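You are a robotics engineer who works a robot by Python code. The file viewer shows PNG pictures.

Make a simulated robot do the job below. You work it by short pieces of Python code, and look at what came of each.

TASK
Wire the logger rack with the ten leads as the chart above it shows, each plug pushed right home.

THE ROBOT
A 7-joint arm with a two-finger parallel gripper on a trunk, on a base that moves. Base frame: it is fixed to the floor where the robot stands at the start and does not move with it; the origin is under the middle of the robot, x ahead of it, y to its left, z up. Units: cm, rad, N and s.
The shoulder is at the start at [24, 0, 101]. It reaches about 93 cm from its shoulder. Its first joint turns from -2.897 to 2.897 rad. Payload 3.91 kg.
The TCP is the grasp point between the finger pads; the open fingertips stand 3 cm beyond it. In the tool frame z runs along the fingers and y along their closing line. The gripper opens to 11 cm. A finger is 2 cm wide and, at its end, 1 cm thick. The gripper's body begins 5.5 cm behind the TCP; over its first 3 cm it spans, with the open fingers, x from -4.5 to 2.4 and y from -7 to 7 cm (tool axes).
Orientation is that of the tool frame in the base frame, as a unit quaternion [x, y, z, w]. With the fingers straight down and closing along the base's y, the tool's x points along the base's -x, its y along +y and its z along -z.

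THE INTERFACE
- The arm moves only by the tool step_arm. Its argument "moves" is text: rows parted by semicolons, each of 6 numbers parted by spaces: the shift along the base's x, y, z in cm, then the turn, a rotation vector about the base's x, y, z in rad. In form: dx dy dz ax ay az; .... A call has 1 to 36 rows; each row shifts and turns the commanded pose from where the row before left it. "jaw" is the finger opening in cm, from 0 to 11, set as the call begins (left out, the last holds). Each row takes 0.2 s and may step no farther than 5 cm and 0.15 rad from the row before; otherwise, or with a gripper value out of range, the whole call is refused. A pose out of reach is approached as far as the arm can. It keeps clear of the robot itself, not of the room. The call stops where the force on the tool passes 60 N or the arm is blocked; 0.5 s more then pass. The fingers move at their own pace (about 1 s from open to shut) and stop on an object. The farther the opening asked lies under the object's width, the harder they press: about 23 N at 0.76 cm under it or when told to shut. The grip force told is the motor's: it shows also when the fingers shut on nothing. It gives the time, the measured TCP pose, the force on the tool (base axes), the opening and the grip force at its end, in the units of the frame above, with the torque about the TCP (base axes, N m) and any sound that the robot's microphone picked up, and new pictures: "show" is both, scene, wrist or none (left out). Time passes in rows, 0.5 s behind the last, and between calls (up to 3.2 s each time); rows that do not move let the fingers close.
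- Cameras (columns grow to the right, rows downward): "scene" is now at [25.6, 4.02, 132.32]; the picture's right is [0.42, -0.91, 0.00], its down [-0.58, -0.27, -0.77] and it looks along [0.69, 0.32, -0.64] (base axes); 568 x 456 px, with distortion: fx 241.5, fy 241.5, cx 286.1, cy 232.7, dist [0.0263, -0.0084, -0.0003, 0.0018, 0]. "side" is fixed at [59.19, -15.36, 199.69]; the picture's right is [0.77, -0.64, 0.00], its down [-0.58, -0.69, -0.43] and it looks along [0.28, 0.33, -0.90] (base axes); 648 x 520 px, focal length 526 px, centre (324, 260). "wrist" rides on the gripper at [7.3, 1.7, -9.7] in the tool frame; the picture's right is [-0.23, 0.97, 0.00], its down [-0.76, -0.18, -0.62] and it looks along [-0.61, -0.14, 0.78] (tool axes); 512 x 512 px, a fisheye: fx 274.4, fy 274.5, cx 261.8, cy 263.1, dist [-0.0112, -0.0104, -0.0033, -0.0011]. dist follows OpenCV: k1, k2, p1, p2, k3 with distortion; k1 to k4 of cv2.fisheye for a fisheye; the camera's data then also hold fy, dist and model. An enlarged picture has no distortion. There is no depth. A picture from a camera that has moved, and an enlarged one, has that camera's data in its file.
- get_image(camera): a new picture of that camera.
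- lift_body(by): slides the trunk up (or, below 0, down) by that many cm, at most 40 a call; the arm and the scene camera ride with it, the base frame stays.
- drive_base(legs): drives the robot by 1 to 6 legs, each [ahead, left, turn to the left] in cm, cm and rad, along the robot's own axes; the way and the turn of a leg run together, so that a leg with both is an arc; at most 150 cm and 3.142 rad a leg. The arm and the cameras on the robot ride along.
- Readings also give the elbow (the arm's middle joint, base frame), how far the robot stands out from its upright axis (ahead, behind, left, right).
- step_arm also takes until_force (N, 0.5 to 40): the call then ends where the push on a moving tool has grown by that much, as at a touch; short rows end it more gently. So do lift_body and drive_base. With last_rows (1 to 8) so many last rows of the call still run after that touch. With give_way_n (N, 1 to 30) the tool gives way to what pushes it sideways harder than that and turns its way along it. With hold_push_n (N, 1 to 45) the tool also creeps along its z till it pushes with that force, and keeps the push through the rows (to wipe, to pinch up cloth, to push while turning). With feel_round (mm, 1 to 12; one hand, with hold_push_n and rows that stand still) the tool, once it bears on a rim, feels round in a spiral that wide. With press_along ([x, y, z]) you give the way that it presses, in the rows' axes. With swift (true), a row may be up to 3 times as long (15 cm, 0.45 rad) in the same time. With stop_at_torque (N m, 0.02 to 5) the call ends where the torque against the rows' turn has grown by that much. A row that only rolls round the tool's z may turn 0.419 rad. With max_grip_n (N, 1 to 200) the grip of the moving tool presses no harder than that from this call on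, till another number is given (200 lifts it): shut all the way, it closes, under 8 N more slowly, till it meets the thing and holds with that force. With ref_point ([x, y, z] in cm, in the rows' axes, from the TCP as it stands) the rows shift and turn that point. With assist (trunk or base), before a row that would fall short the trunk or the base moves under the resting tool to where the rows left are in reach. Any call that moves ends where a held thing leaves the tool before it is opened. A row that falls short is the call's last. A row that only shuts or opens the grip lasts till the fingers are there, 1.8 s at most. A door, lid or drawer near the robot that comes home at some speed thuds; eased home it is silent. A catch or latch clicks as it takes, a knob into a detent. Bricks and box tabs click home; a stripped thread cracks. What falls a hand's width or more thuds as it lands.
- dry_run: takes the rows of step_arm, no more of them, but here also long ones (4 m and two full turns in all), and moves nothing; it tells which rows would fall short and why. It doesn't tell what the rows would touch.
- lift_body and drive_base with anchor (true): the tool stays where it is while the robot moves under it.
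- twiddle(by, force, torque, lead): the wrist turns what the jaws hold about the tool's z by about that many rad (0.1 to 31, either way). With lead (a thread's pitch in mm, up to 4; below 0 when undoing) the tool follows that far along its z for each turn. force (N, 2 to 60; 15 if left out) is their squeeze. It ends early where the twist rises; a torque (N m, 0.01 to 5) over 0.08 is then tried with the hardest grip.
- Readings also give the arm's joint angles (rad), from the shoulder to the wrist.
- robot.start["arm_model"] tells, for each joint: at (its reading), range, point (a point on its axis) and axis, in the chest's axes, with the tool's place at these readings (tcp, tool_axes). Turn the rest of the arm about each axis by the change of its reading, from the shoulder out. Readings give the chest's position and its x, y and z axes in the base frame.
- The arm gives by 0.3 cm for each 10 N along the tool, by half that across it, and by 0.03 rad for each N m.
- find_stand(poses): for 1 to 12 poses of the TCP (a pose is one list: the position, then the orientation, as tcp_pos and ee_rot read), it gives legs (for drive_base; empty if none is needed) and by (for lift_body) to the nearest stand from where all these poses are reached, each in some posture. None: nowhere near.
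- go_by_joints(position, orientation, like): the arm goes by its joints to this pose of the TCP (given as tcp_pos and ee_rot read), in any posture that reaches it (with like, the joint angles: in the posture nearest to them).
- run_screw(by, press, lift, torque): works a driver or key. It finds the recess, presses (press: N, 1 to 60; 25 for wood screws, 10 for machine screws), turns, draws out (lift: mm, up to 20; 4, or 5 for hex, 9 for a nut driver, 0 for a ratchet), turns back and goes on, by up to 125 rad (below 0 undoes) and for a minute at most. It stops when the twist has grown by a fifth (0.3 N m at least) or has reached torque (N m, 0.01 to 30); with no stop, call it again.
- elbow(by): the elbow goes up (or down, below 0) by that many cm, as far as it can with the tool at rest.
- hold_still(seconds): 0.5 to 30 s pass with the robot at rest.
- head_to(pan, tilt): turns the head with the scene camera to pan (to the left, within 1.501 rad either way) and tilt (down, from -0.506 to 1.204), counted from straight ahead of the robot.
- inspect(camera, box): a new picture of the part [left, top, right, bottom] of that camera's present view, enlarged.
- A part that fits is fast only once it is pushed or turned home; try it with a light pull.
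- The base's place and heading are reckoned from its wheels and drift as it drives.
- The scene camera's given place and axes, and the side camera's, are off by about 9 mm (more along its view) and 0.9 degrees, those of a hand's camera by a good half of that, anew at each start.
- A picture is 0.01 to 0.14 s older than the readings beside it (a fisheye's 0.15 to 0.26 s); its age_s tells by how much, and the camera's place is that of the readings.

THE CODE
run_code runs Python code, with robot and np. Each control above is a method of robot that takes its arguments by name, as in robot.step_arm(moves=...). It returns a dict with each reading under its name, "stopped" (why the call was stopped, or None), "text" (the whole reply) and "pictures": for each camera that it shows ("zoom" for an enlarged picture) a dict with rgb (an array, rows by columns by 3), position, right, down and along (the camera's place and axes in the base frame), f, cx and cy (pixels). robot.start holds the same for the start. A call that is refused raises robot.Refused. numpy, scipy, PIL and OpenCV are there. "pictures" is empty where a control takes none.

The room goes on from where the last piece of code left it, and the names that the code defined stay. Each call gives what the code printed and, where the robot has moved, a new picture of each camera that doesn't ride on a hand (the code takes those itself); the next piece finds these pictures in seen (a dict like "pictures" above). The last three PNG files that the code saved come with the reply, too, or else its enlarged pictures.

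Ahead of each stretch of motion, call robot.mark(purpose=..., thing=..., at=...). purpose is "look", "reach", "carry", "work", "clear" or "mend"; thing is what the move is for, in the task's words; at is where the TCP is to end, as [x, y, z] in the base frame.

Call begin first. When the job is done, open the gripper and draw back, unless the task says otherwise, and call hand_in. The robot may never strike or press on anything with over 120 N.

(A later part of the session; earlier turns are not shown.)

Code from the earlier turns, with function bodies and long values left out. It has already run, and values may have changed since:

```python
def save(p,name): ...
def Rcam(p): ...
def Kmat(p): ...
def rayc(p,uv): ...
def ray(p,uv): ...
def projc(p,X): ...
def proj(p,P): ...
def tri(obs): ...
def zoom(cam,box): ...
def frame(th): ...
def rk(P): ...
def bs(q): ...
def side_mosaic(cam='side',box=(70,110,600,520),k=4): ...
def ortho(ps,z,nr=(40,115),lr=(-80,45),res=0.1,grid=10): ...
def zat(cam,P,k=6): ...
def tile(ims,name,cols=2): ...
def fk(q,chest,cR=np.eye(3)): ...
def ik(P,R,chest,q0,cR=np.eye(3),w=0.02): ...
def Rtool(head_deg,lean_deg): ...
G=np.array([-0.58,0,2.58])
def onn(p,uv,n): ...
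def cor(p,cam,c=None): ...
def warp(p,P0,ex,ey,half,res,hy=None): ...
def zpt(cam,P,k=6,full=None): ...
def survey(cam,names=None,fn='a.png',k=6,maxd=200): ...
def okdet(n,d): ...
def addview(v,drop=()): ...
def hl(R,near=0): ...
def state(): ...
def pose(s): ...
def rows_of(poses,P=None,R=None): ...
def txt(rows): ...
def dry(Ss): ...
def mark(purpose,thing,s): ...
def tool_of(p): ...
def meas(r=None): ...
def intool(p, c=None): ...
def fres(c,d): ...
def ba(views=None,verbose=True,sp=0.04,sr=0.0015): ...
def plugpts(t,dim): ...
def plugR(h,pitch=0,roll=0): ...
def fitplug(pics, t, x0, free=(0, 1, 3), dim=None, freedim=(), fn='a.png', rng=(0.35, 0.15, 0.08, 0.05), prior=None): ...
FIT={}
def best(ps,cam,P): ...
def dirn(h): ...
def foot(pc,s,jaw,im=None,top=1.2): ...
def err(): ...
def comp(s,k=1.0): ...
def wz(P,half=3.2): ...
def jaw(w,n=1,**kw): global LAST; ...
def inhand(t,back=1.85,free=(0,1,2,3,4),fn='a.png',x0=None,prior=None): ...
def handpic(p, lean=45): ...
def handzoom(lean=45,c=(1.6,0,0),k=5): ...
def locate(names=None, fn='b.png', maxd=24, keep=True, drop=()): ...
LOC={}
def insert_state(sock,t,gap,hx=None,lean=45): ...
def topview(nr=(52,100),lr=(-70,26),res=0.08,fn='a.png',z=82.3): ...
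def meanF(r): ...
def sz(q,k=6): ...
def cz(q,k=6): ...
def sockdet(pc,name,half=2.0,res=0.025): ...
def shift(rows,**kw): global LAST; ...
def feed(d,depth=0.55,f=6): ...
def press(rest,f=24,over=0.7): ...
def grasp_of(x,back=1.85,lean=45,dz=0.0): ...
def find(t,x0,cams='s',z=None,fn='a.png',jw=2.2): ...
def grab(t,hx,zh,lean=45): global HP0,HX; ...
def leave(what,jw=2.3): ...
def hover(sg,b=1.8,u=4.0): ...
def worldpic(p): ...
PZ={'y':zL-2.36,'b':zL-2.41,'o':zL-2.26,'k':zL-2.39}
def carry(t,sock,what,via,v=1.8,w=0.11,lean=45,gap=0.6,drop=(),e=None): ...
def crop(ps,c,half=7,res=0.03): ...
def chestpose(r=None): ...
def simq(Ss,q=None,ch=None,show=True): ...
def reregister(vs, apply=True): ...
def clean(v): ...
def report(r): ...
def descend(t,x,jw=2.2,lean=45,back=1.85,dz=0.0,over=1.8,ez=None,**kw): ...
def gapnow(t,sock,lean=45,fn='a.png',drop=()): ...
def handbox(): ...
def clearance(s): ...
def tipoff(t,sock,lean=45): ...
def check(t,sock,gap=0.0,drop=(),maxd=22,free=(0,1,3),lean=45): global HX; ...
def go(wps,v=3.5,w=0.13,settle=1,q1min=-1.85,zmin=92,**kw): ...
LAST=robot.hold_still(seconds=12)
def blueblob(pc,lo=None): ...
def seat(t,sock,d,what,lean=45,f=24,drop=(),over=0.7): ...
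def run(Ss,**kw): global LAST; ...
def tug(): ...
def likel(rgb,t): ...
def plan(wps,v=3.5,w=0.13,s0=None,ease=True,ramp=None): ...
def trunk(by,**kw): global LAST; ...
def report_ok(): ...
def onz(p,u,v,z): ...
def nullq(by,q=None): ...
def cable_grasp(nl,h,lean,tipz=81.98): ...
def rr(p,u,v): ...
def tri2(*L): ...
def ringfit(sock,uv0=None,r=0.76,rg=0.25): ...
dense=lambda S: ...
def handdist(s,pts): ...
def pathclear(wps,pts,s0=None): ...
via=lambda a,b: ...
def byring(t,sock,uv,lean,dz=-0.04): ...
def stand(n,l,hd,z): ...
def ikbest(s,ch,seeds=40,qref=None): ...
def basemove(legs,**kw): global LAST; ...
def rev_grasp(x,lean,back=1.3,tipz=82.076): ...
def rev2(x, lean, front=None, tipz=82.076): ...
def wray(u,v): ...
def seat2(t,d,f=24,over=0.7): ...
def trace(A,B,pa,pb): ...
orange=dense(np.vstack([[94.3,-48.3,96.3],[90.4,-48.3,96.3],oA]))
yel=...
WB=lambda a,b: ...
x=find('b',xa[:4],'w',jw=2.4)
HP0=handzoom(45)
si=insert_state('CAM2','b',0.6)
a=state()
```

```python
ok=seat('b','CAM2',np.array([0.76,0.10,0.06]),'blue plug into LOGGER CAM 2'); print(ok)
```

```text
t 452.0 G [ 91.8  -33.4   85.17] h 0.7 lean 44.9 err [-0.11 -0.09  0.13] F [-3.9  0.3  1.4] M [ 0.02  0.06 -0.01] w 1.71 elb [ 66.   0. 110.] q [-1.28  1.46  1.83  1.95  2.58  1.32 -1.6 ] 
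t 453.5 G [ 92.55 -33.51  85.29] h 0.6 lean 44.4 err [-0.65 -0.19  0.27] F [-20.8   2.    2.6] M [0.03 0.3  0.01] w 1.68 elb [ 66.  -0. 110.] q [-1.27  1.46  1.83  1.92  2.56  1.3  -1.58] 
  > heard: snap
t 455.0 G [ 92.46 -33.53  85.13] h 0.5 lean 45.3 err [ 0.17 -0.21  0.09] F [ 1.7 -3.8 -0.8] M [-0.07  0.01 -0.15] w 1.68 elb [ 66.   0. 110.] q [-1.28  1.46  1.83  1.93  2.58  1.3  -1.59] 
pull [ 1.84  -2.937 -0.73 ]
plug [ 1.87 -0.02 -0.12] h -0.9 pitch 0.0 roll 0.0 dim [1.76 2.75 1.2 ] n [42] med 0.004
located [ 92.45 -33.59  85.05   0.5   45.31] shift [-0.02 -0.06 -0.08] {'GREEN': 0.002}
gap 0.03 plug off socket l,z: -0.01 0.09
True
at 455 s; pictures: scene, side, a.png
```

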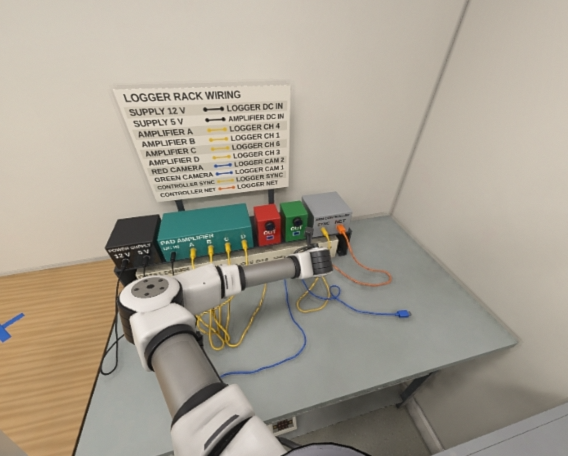

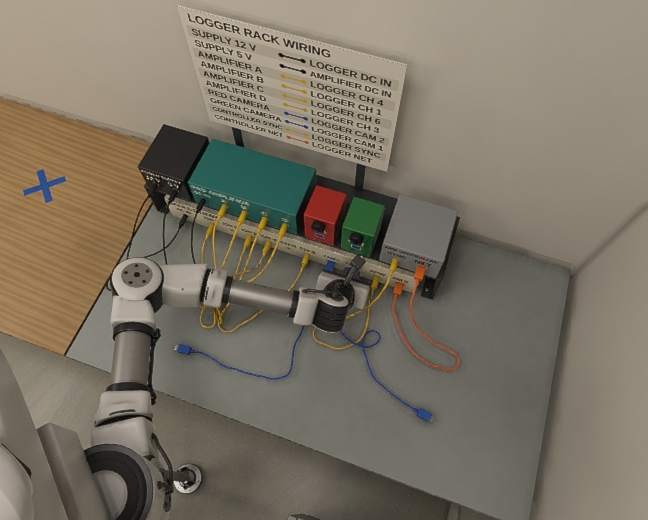

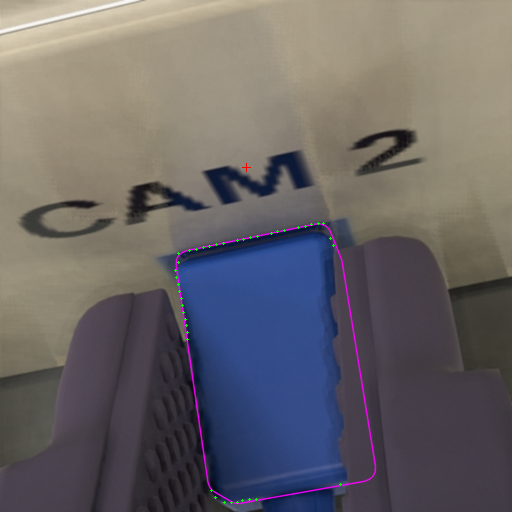

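```python
tile([cz([76,-39,84],7),sz([76,-39,84],7)],'a.png')
p=sz([66.5,-58,82.5],10); tile([p],'b.png',1)
```

```text
at 455 s; pictures: a.png, b.png
```

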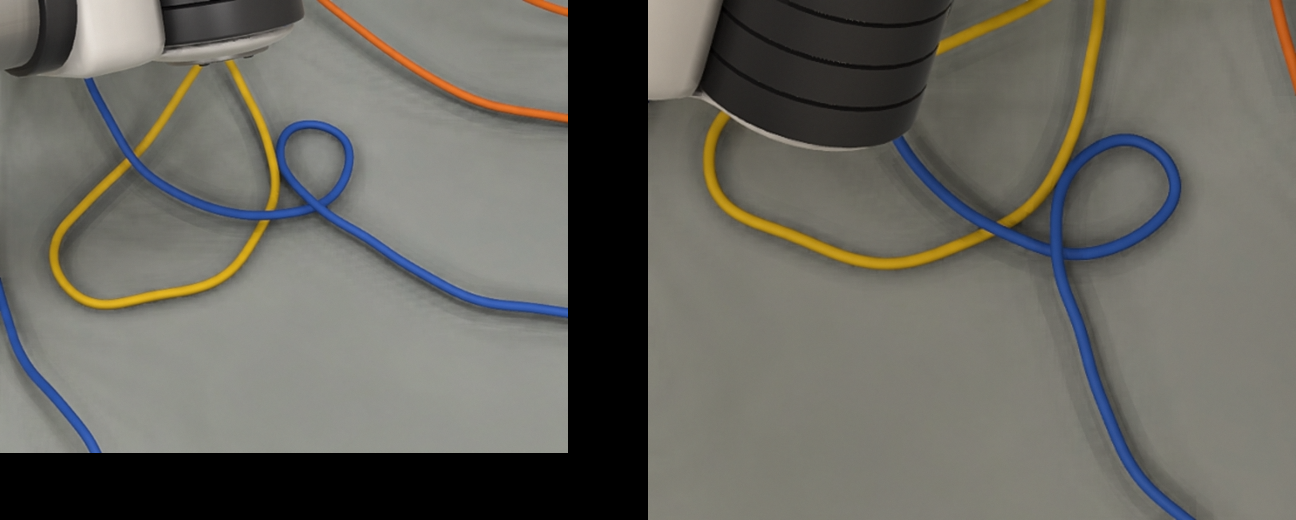

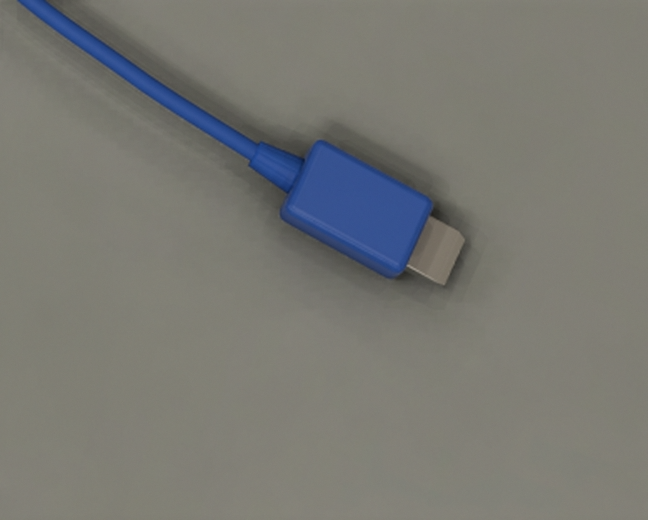

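```python
a=onz(p,418,236,PZ['b']+0.3); x=find('b',[a[0],a[1],PZ['b'],-101],'s',fn=None); sg=grasp_of(x)
s0=state(); w=s0+[-2.2,0.3,2.6,0,0]
wps=[w,[84,-32.5,96,-8,40],[76,-43,98,-60,38],hover(sg)]
o=simq(plan(wps+[sg])); pathclear(wps+[sg],orange); pathclear(wps+[sg],yel)
WR=lambda a,b:[a+[0,1,4,5,0],[72,-44,96,-60,36],[81,-28,98,-10,38],b+[-3,0,0.3,0,0]]
si=insert_state('RED','b',0.6); simq(plan(WR(sg,si)+[si],s0=sg),q=o[-1,:7])
leave('blue plug in LOGGER CAM 2',2.6); mark('reach','other plug of the second blue lead',sg)
go(wps,settle=2)
x=find('b',x[:4],'w',jw=2.6); locate(fn=None)
```

```text
plug [ 67.51 -59.76  82.48] h -99.6 pitch 0.0 roll 0.0 dim [1.76 2.75 1.2 ] n [111] med 0.003
sim end q [-1.09  1.33  1.81  1.95  1.73  0.67  0.22] elbow [ 68.  -7. 105.] | min q1 -1.50 max q4 2.32 min elbow z 105 max|q5| 2.56 max|q6| 1.41 max|q7| 1.60 max err 0.02
least room body, wrist, box, camera, fingers: [ 7.7 10.4 12.5 11.   9.6] [32  0 32  0 19] 33
least room body, wrist, box, camera, fingers: [1.7 3.9 3.3 5.2 5.7] [ 0 32 32  0 18] 33
sim end q [-1.54  1.59  1.61  2.13  2.35  1.34 -1.4 ] elbow [ 61.   8. 115.] | min q1 -1.61 max q4 2.43 min elbow z 106 max|q5| 2.36 max|q6| 1.41 max|q7| 1.45 max err 0.01
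t 455.8 G [ 92.49 -33.23  85.08] h 1.0 lean 45.6 err [0.18 0.06 0.03] F [0.1 0.9 0.3] M [-0.02  0.   -0.04] w 2.59 elb [ 66.   0. 110.] q [-1.28  1.46  1.83  1.93  2.58  1.32 -1.59] 
t 460.1 G [ 68.1  -56.3   86.63] h -99.8 lean 45.5 err [-0.02 -0.12 -0.05] F [ 0.4 -0.3  0.3] M [ 0.   -0.04  0.  ] w 2.59 elb [ 68.  -5. 107.] q [-1.14  1.38  1.77  2.    1.66  0.7   0.23] 
plug [ 67.31 -59.73  82.48] h -100.0 pitch 0.0 roll 0.0 dim [1.76 2.75 1.2 ] n [80] med 0.004
located [ 68.1  -56.3   86.63 -99.76  45.51] shift [ 0. -0.  0.] {}
at 460 s; pictures: scene, side, a.png
```

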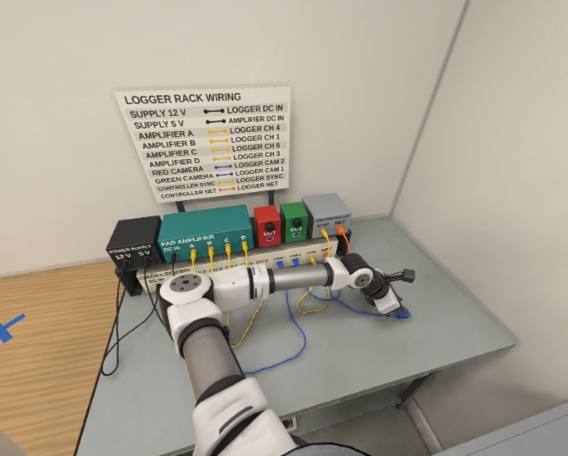

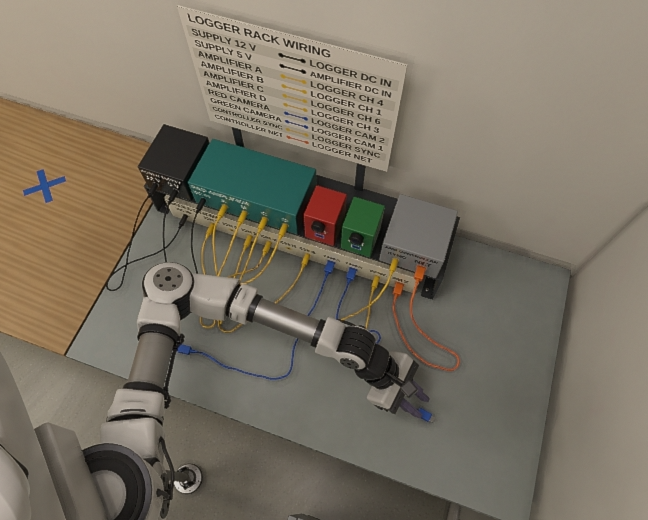

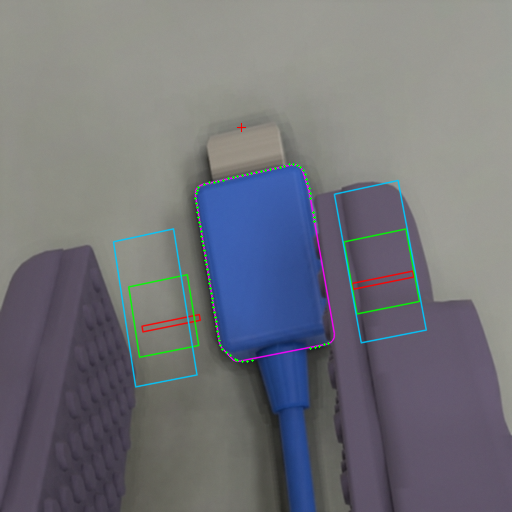

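```python
hx=descend('b',x,jw=2.6,until_force=4)
```

```text
t 462.4 G [ 67.9  -57.97  82.65] h -100.2 lean 45.6 err [ 0.24 -0.18 -0.05] F [ 0.2 -0.7 -0.8] M [-0.02  0.01  0.01] w 2.59 elb [ 69.  -7. 105.] q [-1.08  1.32  1.82  1.94  1.72  0.65  0.24] 
mean F [-0.201 -0.101 -0.41 ]
plug [ 1.75 -0.03 -0.19] h -0.2 pitch 0.0 roll 0.0 dim [1.76 2.75 1.2 ] n [106] med 0.009
at 462 s; pictures: scene, side, a.png
```

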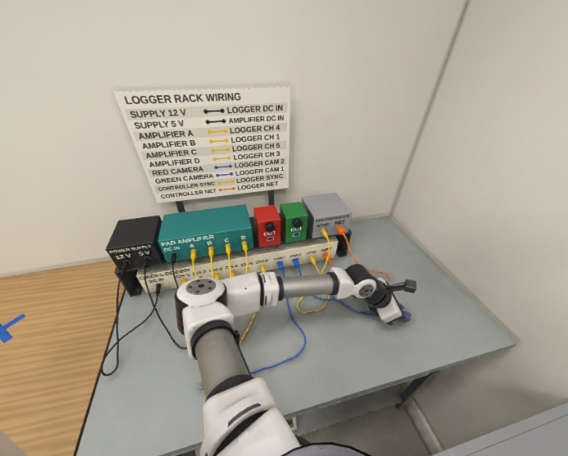

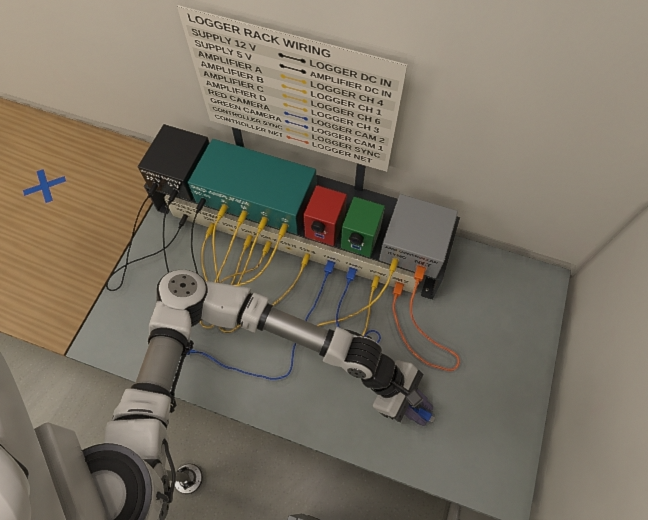

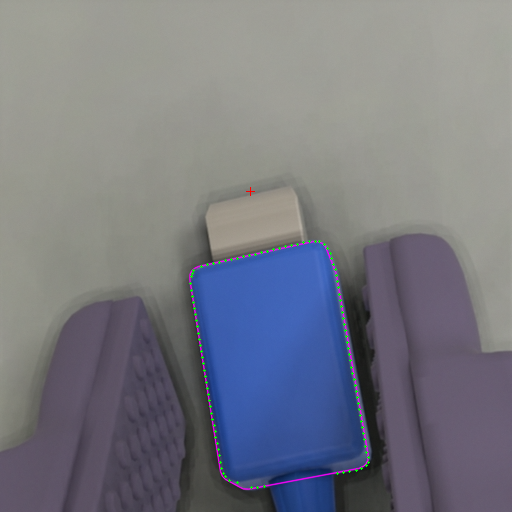

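```python
jaw(0); HP0=handzoom(45); HX=fitplug([HP0],'b',[1.75,0,-0.19,0,0],free=(0,1),fn=None)
d=carry('b','RED','blue plug to RED CAMERA OUT',via=WR,v=3.0,e=[0.15,-0.18,0.03])
```

```text
t 463.1 G [ 67.9  -57.97  82.65] h -100.2 lean 45.6 err [ 0.25 -0.18 -0.05] F [-0.5 -0.1  0.4] M [-0.05 -0.02 -0.01] w 1.7 elb [ 69.  -7. 105.] q [-1.08  1.32  1.82  1.94  1.72  0.65  0.24] 
plug [ 1.75  0.03 -0.19] h 0.0 pitch 0.0 roll 0.0 dim [1.76 2.75 1.2 ] n [43] med 0.003
t 467.7 G [ 90.95 -24.78  96.55] h -0.3 lean 45.3 err [0.06 0.12 0.05] F [-0.2  0.1 -0.5] M [ 0.02 -0.    0.01] w 1.7 elb [ 61.   8. 114.] q [-1.56  1.56  1.6   2.13  2.37  1.34 -1.36] 
plug [ 1.74 -0.   -0.19] h -0.1 pitch 0.0 roll 0.0 dim [1.76 2.75 1.2 ] n [26] med 0.004
located [ 90.93 -24.86  96.48  -0.22  45.3 ] shift [-0.01 -0.08 -0.07] {'RED': 0.006, 'GREEN': 0.004}
tip to go [ 0.71 -0.18  0.03] axis yaw -0.2 pitch 0.3
at 470 s; pictures: scene, side, a.png, b.png
```

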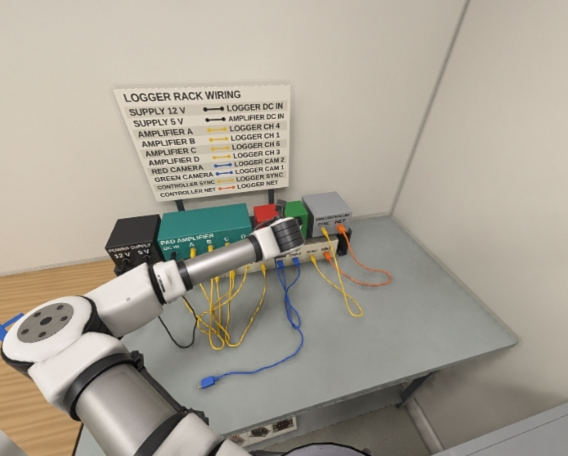

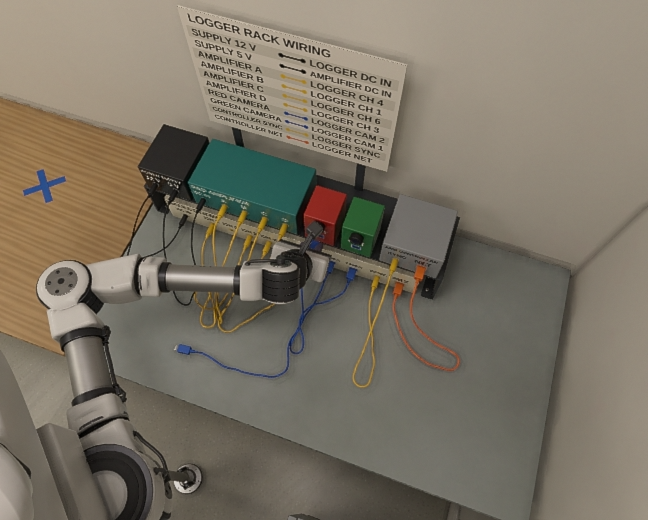

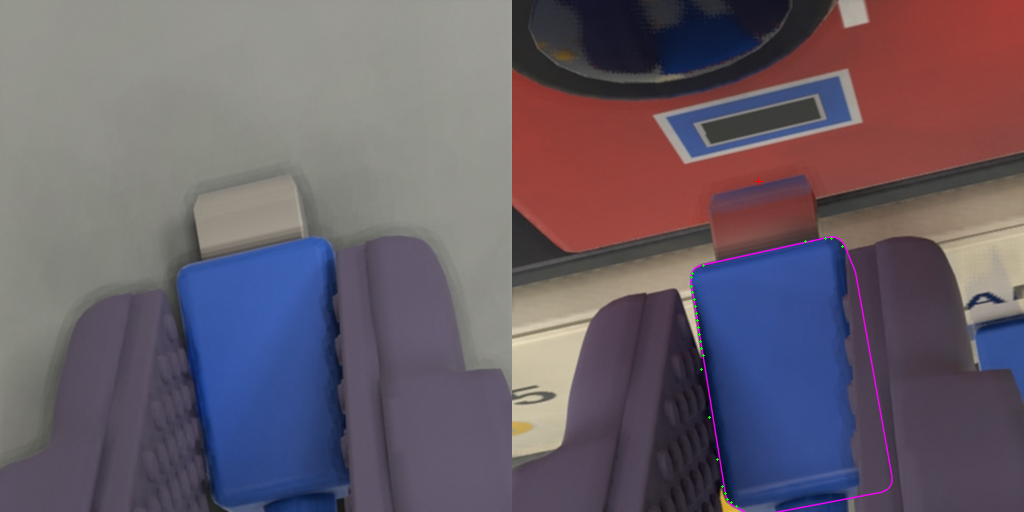

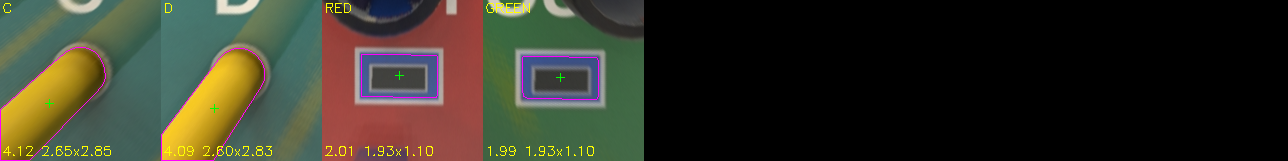

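```python
mark('work','blue plug into RED CAMERA OUT',insert_state('RED','b',-1.0))
r=shift([[0.16,-0.08,0.0],[0.16,0,0],[0.16,0,0],[0,0,0]],until_force=6); d=check('b','RED',free=(0,1))
```

```text
t 470.9 G [ 91.51 -24.98  96.51] h -0.3 lean 45.3 err [0.14 0.01 0.  ] F [-0.9  0.1 -0.8] M [-0.01 -0.01  0.01] w 1.7 elb [ 61.   8. 114.] q [-1.55  1.55  1.61  2.11  2.38  1.33 -1.36] 
plug [ 1.77 -0.   -0.19] h -0.1 pitch 0.0 roll 0.0 dim [1.76 2.75 1.2 ] n [17] med 0.004
located [ 91.51 -24.98  96.51  -0.27  45.26] shift [ 0. -0.  0.] {}
tip to go [ 0.1  -0.06  0.01] axis yaw -0.2 pitch 0.3
at 471 s; pictures: scene, side, a.png, b.png
```

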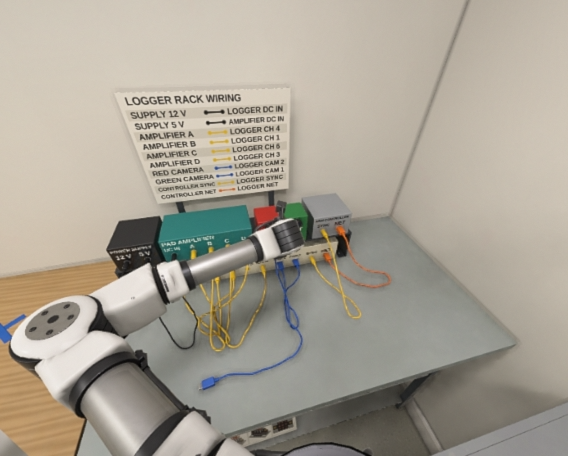

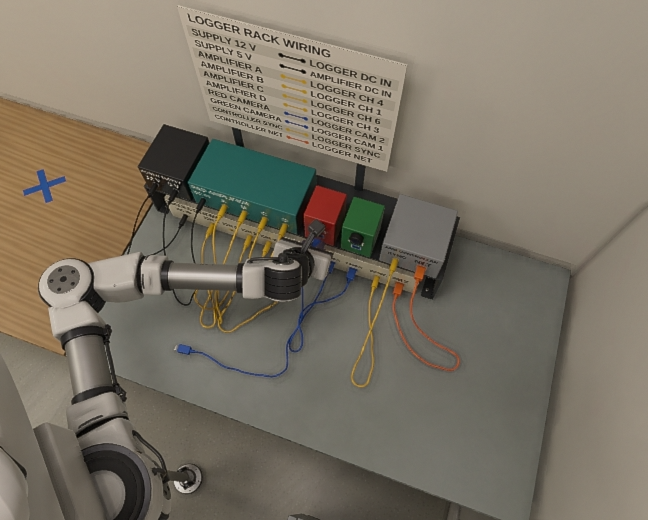

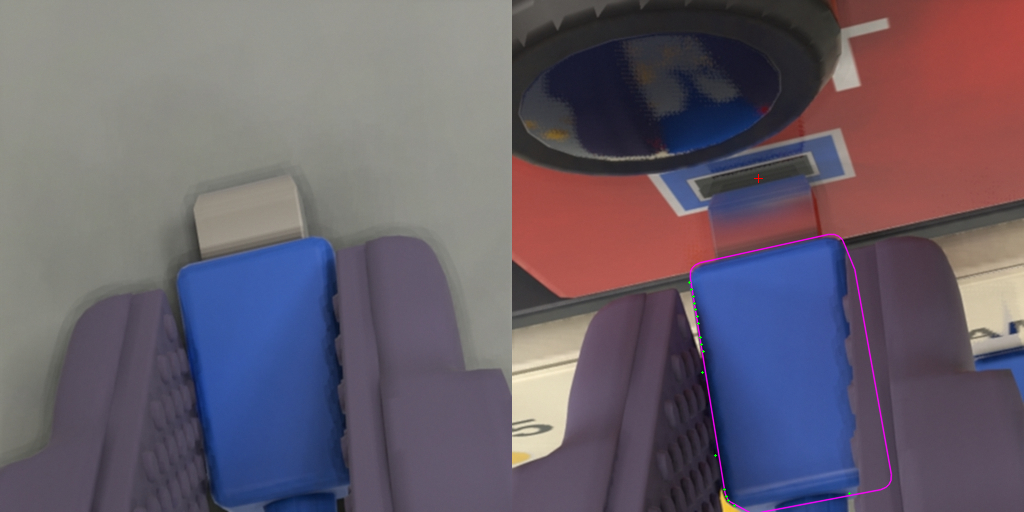

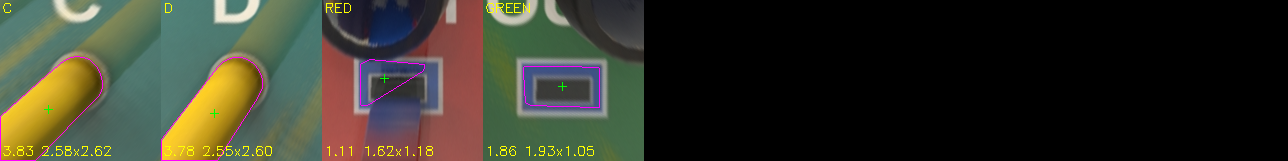

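```python
ok=seat('b','RED',np.array([0.2,0.02,0.04]),'blue plug into RED CAMERA OUT'); print(ok)
```

```text
t 471.9 G [ 91.95 -25.14  96.66] h -0.2 lean 45.1 err [-0.01 -0.18  0.12] F [-4.4  1.1  0.7] M [0.03 0.1  0.06] w 1.7 elb [ 61.   8. 114.] q [-1.54  1.55  1.61  2.1   2.37  1.33 -1.35] 
t 473.5 G [ 92.61 -24.98  96.67] h 0.1 lean 44.4 err [-0.62 -0.05  0.15] F [-19.3   6.1   0.5] M [0.08 0.41 0.13] w 1.7 elb [ 62.   8. 114.] q [-1.52  1.55  1.61  2.06  2.35  1.33 -1.34] 
  > heard: snap
t 474.8 G [ 92.69 -24.94  96.57] h 0.1 lean 45.4 err [ 0.29 -0.01  0.03] F [0.5 2.6 0.1] M [0.04 0.01 0.  ] w 1.7 elb [ 62.   8. 114.] q [-1.53  1.55  1.61  2.08  2.38  1.33 -1.35] 
pull [ 0.226  2.279 -0.35 ]
t 475.9 G [ 92.59 -25.    96.47] h 0.1 lean 45.7 err [ 0.33 -0.06 -0.09] F [ 5.1  1.6 -0.1] M [ 0.   -0.09  0.01] w 1.7 elb [ 61.   8. 114.] q [-1.53  1.55  1.61  2.08  2.39  1.33 -1.35] 
pull [4.674 1.508 0.07 ]
plug [ 1.58  0.21 -0.19] h 5.2 pitch 0.0 roll 0.0 dim [1.76 2.75 1.2 ] n [20] med 0.006
located [ 92.59 -25.    96.47   0.08  45.71] shift [ 0. -0.  0.] {}
gap 0.21 plug off socket l,z: 0.27 -0.04
True
at 476 s; pictures: scene, side, a.png
```

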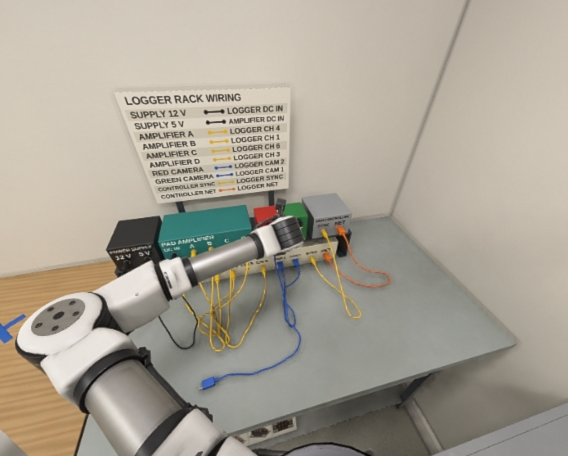

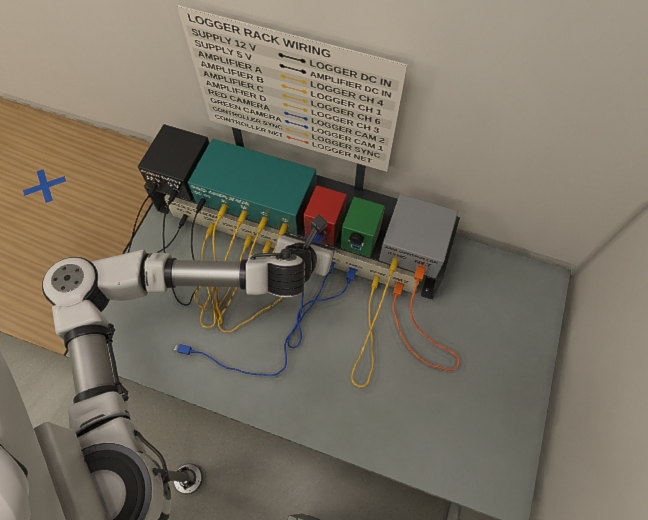

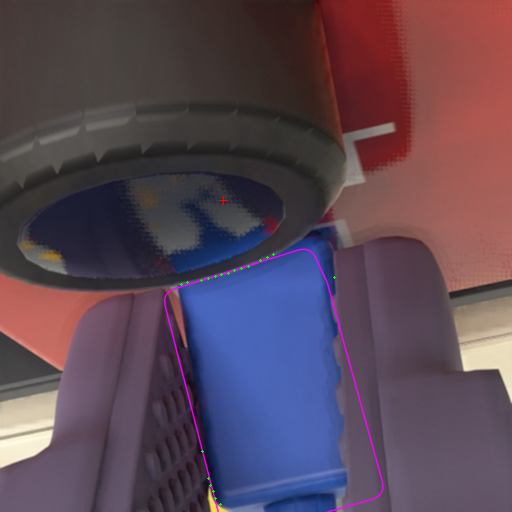

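```python
x=find('b',[63.9,-3.0,PZ['b'],95],'sc',fn='a.png',jw=2.6)
s0=state(); w=s0+[-2.2,0,2.6,0,0]
for ln in (45,35,28):
    sg=grasp_of(x,1.85,ln); print('forward',ln)
    o=simq(plan([w,[80,-20,101,30,30],[68,-9,94,80,ln-5],sg+[0,0,4,0,0],sg]))
    sr,f=rev2(x,-ln); print('reversed')
    o=simq(plan([w,[80,-20,101,-25,15],[68,-9,94,-70,-ln+8],sr+[0,0,4,0,0],sr]))
    si=insert_state('GREEN','b',0.6,hx=[f,0,PZ['b']-sr[2],180,0,0],lean=-ln)
    simq(plan([sr+[0,0,5,0,0],[74,-18,100,-130,-ln+8],[84,-33,98,-178,-ln],si],s0=sr),q=o[-1,:7])
print(rk(robot.get_image(camera='scene')['pictures']['scene']['position']))
```

```text
plug [63.56 -2.89 82.48] h 96.9 pitch 0.0 roll 0.0 dim [1.76 2.75 1.2 ] n [52, 50] med 0.007
forward 45
sim end q [-1.76  1.53  2.05  2.32  2.03  2.   -2.97] elbow [ 55.  13. 112.] | min q1 -1.76 max q4 2.44 min elbow z 112 max|q5| 2.34 max|q6| 2.00 max|q7| 2.97 max err 2.37
reversed
sim end q [-1.61  1.69  2.15  2.33  1.89  1.86 -0.01] elbow [ 59.  10. 117.] | min q1 -1.74 max q4 2.37 min elbow z 115 max|q5| 2.34 max|q6| 1.93 max|q7| 1.35 max err 0.02
sim end q [-1.27  1.85  1.8   2.04  2.25  1.22  1.45] elbow [ 66.  -0. 124.] | min q1 -1.66 max q4 2.45 min elbow z 119 max|q5| 2.25 max|q6| 1.91 max|q7| 1.45 max err 0.01
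forward 35
sim end q [-1.85  1.51  1.99  2.38  2.03  1.94 -2.96] elbow [ 52.  15. 111.] | min q1 -1.87 max q4 2.45 min elbow z 111 max|q5| 2.34 max|q6| 2.00 max|q7| 2.96 max err 0.02
reversed
sim end q [-1.76  1.68  2.07  2.38  1.93  1.76  0.1 ] elbow [ 55.  13. 117.] | min q1 -1.80 max q4 2.42 min elbow z 115 max|q5| 2.34 max|q6| 1.84 max|q7| 1.35 max err 0.02
sim end q [-1.28  1.78  1.7   1.95  2.04  1.28  1.66] elbow [ 66.   0. 122.] | min q1 -1.81 max q4 2.46 min elbow z 118 max|q5| 2.05 max|q6| 1.82 max|q7| 1.66 max err 0.01
forward 28
sim end q [-1.98  1.42  1.91  2.41  2.07  1.93 -2.84] elbow [ 48.  16. 109.] | min q1 -1.99 max q4 2.46 min elbow z 109 max|q5| 2.34 max|q6| 2.00 max|q7| 2.84 max err 0.02
reversed
sim end q [-1.88  1.66  2.01  2.41  1.94  1.7   0.19] elbow [ 51.  16. 117.] | min q1 -1.90 max q4 2.44 min elbow z 115 max|q5| 2.34 max|q6| 1.77 max|q7| 1.35 max err 0.00
sim end q [-1.27  1.73  1.64  1.86  1.92  1.34  1.78] elbow [ 67.  -0. 121.] | min q1 -1.92 max q4 2.47 min elbow z 118 max|q5| 1.92 max|q6| 1.76 max|q7| 1.78 max err 0.01
[ 38.701 -14.574 146.44 ]
at 476 s; pictures: a.png
```

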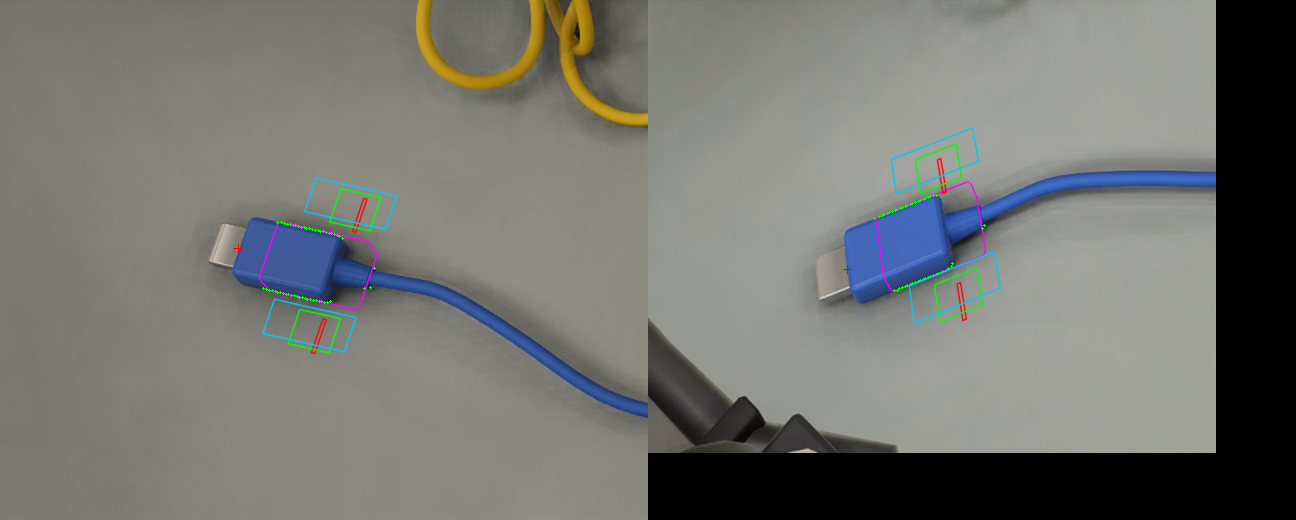

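```python
x=find('b',[63.45,-2.05,PZ['b'],97],'sc',fn=None)
for by in (8,16,22):
    qq=nullq(by); print('elbow +',by,qq.round(2))
    for ln in (45,38):
        sg=grasp_of(x,1.85,ln)
        o=simq(plan([w,[82,-20,101,30,30],[69,-9,93,80,ln-5],sg+[0,0,4,0,0],sg]),q=qq)
for ln in (45,40):
    sg=grasp_of(x,1.85,ln); o=ikbest(sg,chestpose(),80); o=o[(o[:,9]>95)]; o=o[np.argsort(o[:,8])[::-1]]; print(o[::max(1,len(o)//8)][:,:10].round(2))
```

```text
plug [63.45 -1.97 82.48] h 96.9 pitch 0.0 roll 0.0 dim [1.76 2.75 1.2 ] n [103, 117] med 0.010
elbow + 8 [-1.5   1.79  1.76  2.08  2.3   1.15 -1.53]
sim end q [-1.73  1.65  2.1   2.32  1.97  1.87 -2.97] elbow [ 56.  13. 116.] | min q1 -1.74 max q4 2.41 min elbow z 116 max|q5| 2.26 max|q6| 1.87 max|q7| 2.97 max err 2.71
sim end q [-1.81  1.57  2.03  2.37  2.01  1.92 -3.  ] elbow [ 53.  14. 113.] | min q1 -1.83 max q4 2.43 min elbow z 113 max|q5| 2.26 max|q6| 1.95 max|q7| 3.00 max err 0.02
elbow + 16 [-1.43  2.04  1.93  2.08  2.25  0.96 -1.72]
sim end q [-1.64  1.88  2.2   2.28  1.8   1.6  -2.9 ] elbow [ 57.  10. 124.] | min q1 -1.65 max q4 2.40 min elbow z 124 max|q5| 2.20 max|q6| 1.60 max|q7| 2.90 max err 5.70
sim end q [-1.7   1.9   2.17  2.33  1.81  1.52 -2.93] elbow [ 56.  11. 125.] | min q1 -1.71 max q4 2.43 min elbow z 125 max|q5| 2.20 max|q6| 1.52 max|q7| 2.93 max err 3.71
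elbow + 22 [-1.3   2.25  2.14  2.08  2.23  0.77 -1.91]
sim end q [-1.64  1.88  2.19  2.28  1.8   1.61 -2.9 ] elbow [ 57.  10. 124.] | min q1 -1.65 max q4 2.40 min elbow z 124 max|q5| 2.19 max|q6| 1.61 max|q7| 2.90 max err 5.69
sim end q [-1.7   1.9   2.17  2.33  1.81  1.52 -2.93] elbow [ 56.  11. 125.] | min q1 -1.71 max q4 2.43 min elbow z 125 max|q5| 2.19 max|q6| 1.52 max|q7| 2.93 max err 3.71
[[  0.44   1.7   -2.15   2.34  -1.14   0.45  -1.04  52.67 -48.   117.73]]
[[ -1.82   1.5    2.02   2.36   2.05   2.    -2.99  53.16  14.29 111.17]
 [ -1.81   1.52   2.03   2.36   2.04   1.98  -3.    53.5   14.18 111.94]
 [  0.15   2.03  -2.37   2.36   2.84  -0.16   1.44  58.95 -39.82 128.92]]
at 476 s; pictures: 2157_zoom.png, 2159_zoom.png
```

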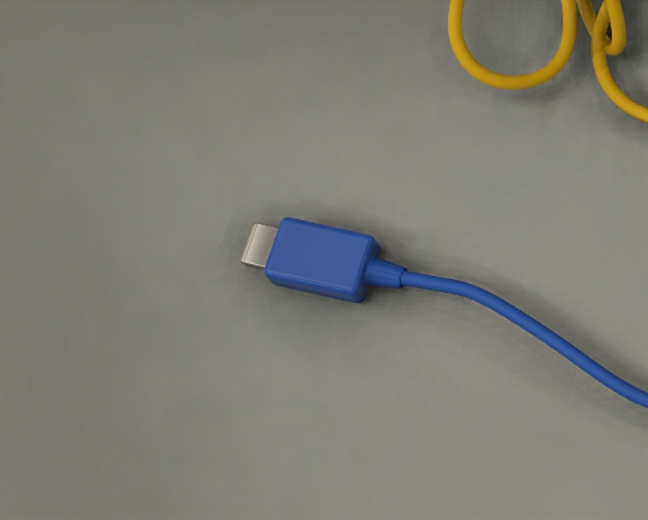

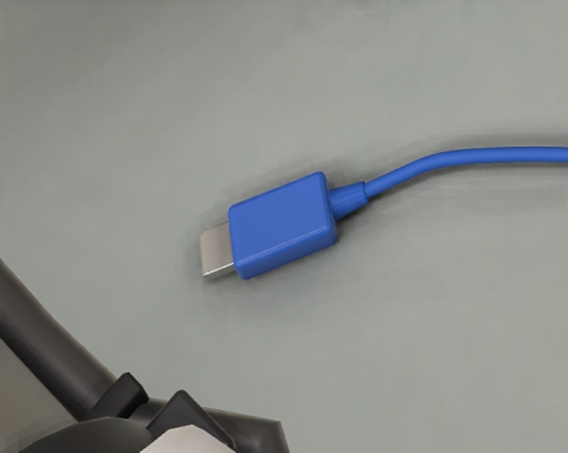

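```python
LN=-40; sr,f=rev2(x,LN); s0=state(); w=s0+[-2.2,0,2.6,0,0]
wps=[w,[83,-20,102,-18,22],[71,-8,95,-65,-25],sr+[0.3,0,3.6,0,0]]
o=simq(plan(wps+[sr])); print(sr,f); print(o[::3,[0,1,3,5,7,8,9]].round(2))
si=insert_state('GREEN','b',0.6,hx=[f,0,PZ['b']-sr[2],180,0,0],lean=LN)
WG=lambda a,b:[a+[1.5,-1,4.5,-3,0],[71,-17,95,-125,-30],[79,-32,99,-172,-32],b+[-3,0,0.3,0,0]]
o2=simq(plan(WG(sr,si)+[si],s0=sr),q=o[-1,:7])
print(robot.dry_run(moves=txt(rows_of([pose(s) for s in plan(wps+[sr],5,0.15)][:36])))['text'][:300])
```

```text
sim end q [-1.72  1.68  2.11  2.36  1.94  1.82  0.06] elbow [ 56.  13. 117.] | min q1 -1.76 max q4 2.39 min elbow z 115 max|q5| 2.34 max|q6| 1.86 max|q7| 1.35 max err 0.02
[ 63.577  -3.008  83.413 -83.131 -40.   ] -1.0417094621783172
[[ -1.55   1.57   2.12   1.35  61.03   8.31 114.91]
 [ -1.7    1.64   2.18   1.35  57.06  11.73 118.25]
 [ -1.76   1.68   2.09   1.46  55.22  12.92 119.59]
 [ -1.75   1.7    2.03   1.64  55.28  12.75 120.37]
 [ -1.74   1.73   2.05   1.78  55.67  12.35 121.02]
 [ -1.75   1.76   2.22   1.85  55.19  12.58 121.52]
 [ -1.74   1.73   2.39   1.84  55.39  12.81 119.52]]
sim end q [-1.29  1.79  1.73  2.    2.15  1.26  1.57] elbow [ 66.   0. 122.] | min q1 -1.72 max q4 2.46 min elbow z 118 max|q5| 2.16 max|q6| 1.85 max|q7| 1.57 max err 0.01
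every row is in reach
at 476 s; pictures: scene, side
```

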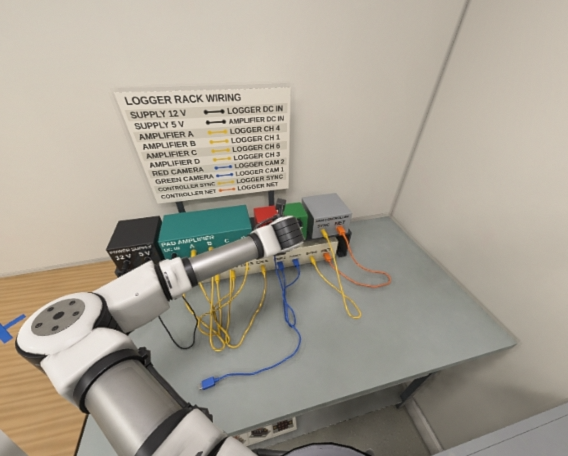

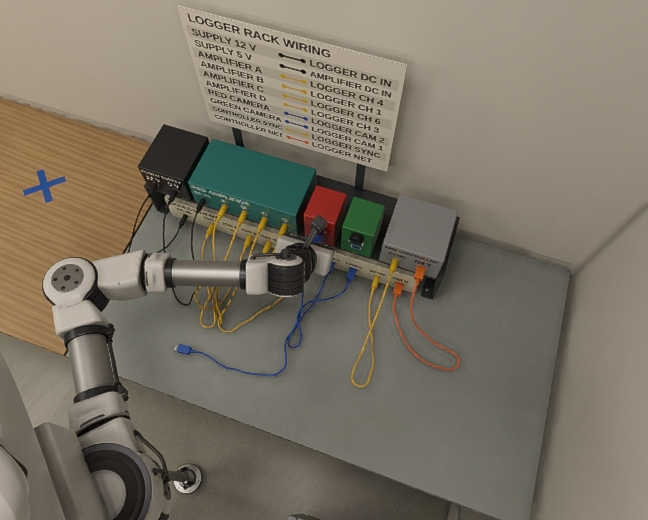

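```python
leave('blue plug in RED CAMERA OUT',2.6); mark('reach','free plug of the first blue lead',sr)
go(wps,v=3.2,settle=2); print(meanF(LAST))
x=find('b',x[:4],'w',jw=2.6); locate(fn=None)
```

```text
t 477.1 G [ 92.59 -25.02  96.47] h 0.1 lean 45.7 err [ 0.33 -0.08 -0.09] F [-0.4  0.3  0.1] M [ 0.03  0.04 -0.01] w 2.58 elb [ 62.   8. 114.] q [-1.53  1.55  1.61  2.08  2.39  1.33 -1.35] 
t 481.6 G [64.08 -3.15 87.  ] h -83.4 lean -39.7 err [ 0.19 -0.14 -0.  ] F [ 0.6  0.6 -0.3] M [-0.01 -0.01 -0.01] w 2.58 elb [ 57.  11. 123.] q [-1.69  1.83  2.07  2.4   1.81  1.74  0.06] 
[-0.641  0.234  0.19 ]
plug [63.45 -1.65 82.48] h 97.4 pitch 0.0 roll 0.0 dim [1.76 2.75 1.2 ] n [108] med 0.007
located [ 64.08  -3.15  87.   -83.4  -39.72] shift [ 0. -0. -0.] {}
at 482 s; pictures: scene, side, a.png
```

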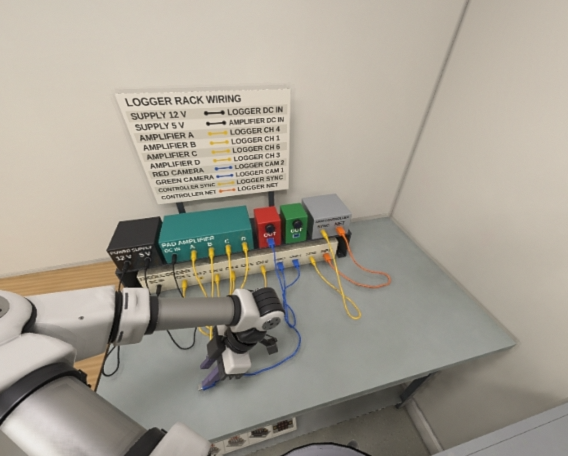

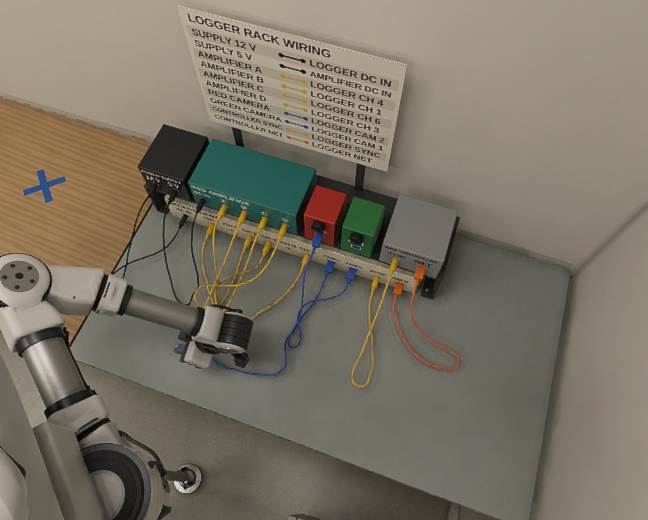

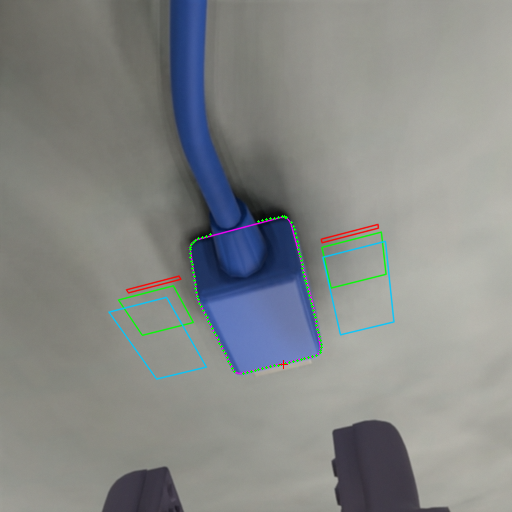

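```python
x[:2]=[63.48,-1.93]; x[3]=97.0
sr,f=rev2(x,LN); e=err(); s=sr-np.r_[e[:2],-0.03,0,0]
go([s],v=1.5,settle=2,until_force=4); print(meanF(LAST),LAST['stopped'])
locate(keep=False,fn=None)
hp=handzoom(LN,c=(0,0,-0.7),k=4); zh=PZ['b']-LOC['s'][2]
hx=fitplug([hp],'b',[f,0,zh+0.1,180,0,0],free=(0,1,3),fn=None,rng=(0.45,0.25,0.12,0.06)); print(f,zh)
tile([FIT['ims'][0],cz(x[:3],9)],'a.png')
```

```text
t 483.7 G [63.52 -2.98 83.54] h -83.3 lean -39.7 err [ 0.09 -0.15  0.11] F [-0.5  0.2  0.2] M [ 0.    0.   -0.01] w 2.58 elb [ 57.  12. 121.] q [-1.66  1.77  2.16  2.37  1.89  1.71  0.03] 
[-0.191 -0.259  0.19 ] None
located [ 63.52  -2.98  83.54 -83.32 -39.66] shift [ 0. -0. -0.] {}
plug [-1.22  0.   -0.97] h 180.6 pitch 0.0 roll 0.0 dim [1.76 2.75 1.2 ] n [85] med 0.005
-1.0417094621783172 -1.0650631586165389
at 484 s; pictures: scene, side, a.png
```

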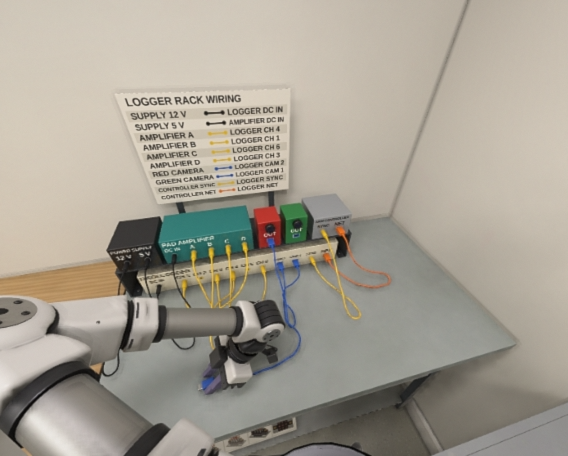

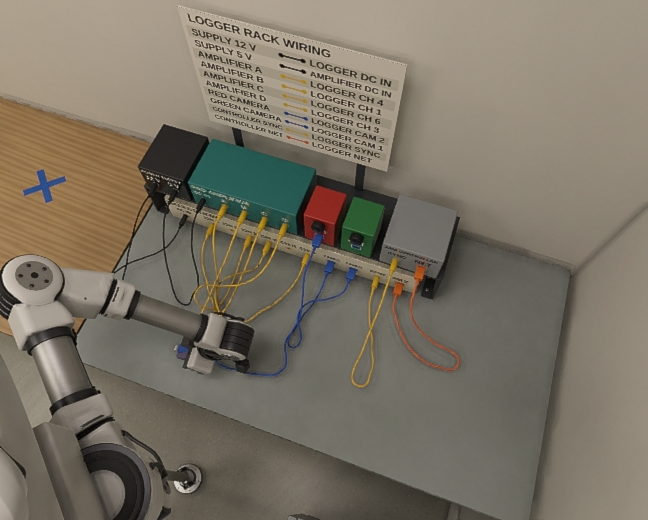

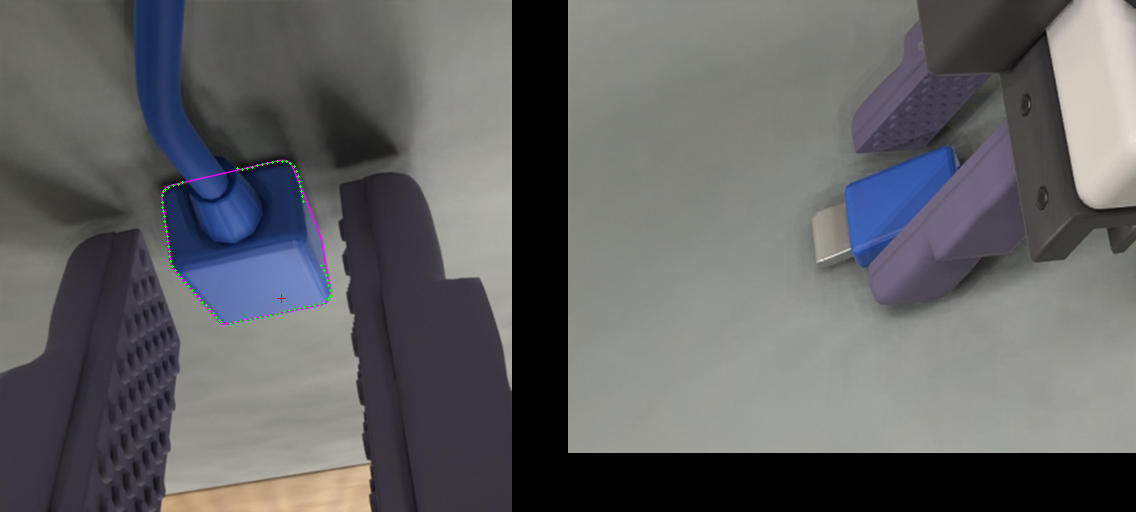

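```python
jaw(0); HP0=handzoom(LN,c=(0,0,-0.7),k=4)
HX=fitplug([HP0],'b',[-1.04,0,-0.905,180,0,0],free=(1,2),fn=None); im0=FIT['ims'][0]
xs=find('b',x[:4],'c',fn=None); P,R=meas(); print('scene: in hand',rk(Rtool(0,LN)@R.T@(bs(xs[:3])-P-R@G)).round(2))
si=insert_state('GREEN','b',0.6,hx=[-1.04,0,-1.09,180,0,0],lean=LN)-[0.15,-0.15,0.0,0,0]; mark('carry','blue plug to GREEN CAMERA OUT',si)
go(WG(state(),si)+[si],v=2.8,settle=2)
hp=handzoom(LN,c=(-0.5,0,-0.7),k=4); HX2=fitplug([hp],'b',HX[:6],free=(1,2),fn=None)
tile([im0,FIT['ims'][0]],'a.png',2); locate(maxd=26); d=tipoff('b','GREEN',LN)
```

```text
t 484.5 G [63.52 -2.97 83.54] h -83.3 lean -39.7 err [ 0.1  -0.14  0.11] F [ 0.7 -0.4 -0.1] M [-0.02  0.    0.03] w 1.68 elb [ 57.  12. 121.] q [-1.66  1.77  2.16  2.37  1.89  1.71  0.03] 
plug [-1.04  0.02 -0.9 ] h 180.0 pitch 0.0 roll 0.0 dim [1.76 2.75 1.2 ] n [58] med 0.017
plug [63.46 -1.97 82.48] h 97.1 pitch 0.0 roll 0.0 dim [1.76 2.75 1.2 ] n [40] med 0.002
scene: in hand [-1.01  0.06 -1.06]
t 489.2 G [ 91.62 -33.56  97.38] h -180.2 lean -39.8 err [ 0.05 -0.15 -0.04] F [ 0.3 -0.2  0.2] M [ 0.01 -0.01  0.  ] w 1.68 elb [ 66.   0. 123.] q [-1.29  1.82  1.74  2.    2.14  1.24  1.56] 
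plug [-1.04  0.01 -0.85] h 180.0 pitch 0.0 roll 0.0 dim [1.76 2.75 1.2 ] n [54] med 0.011
located [  91.62  -33.56   97.38 -180.23  -39.79] shift [ 0. -0. -0.] {}
tip to go [ 0.71  0.04 -0.14] axis yaw -0.1 pitch -0.2
at 489 s; pictures: scene, side, a.png, b.png
```

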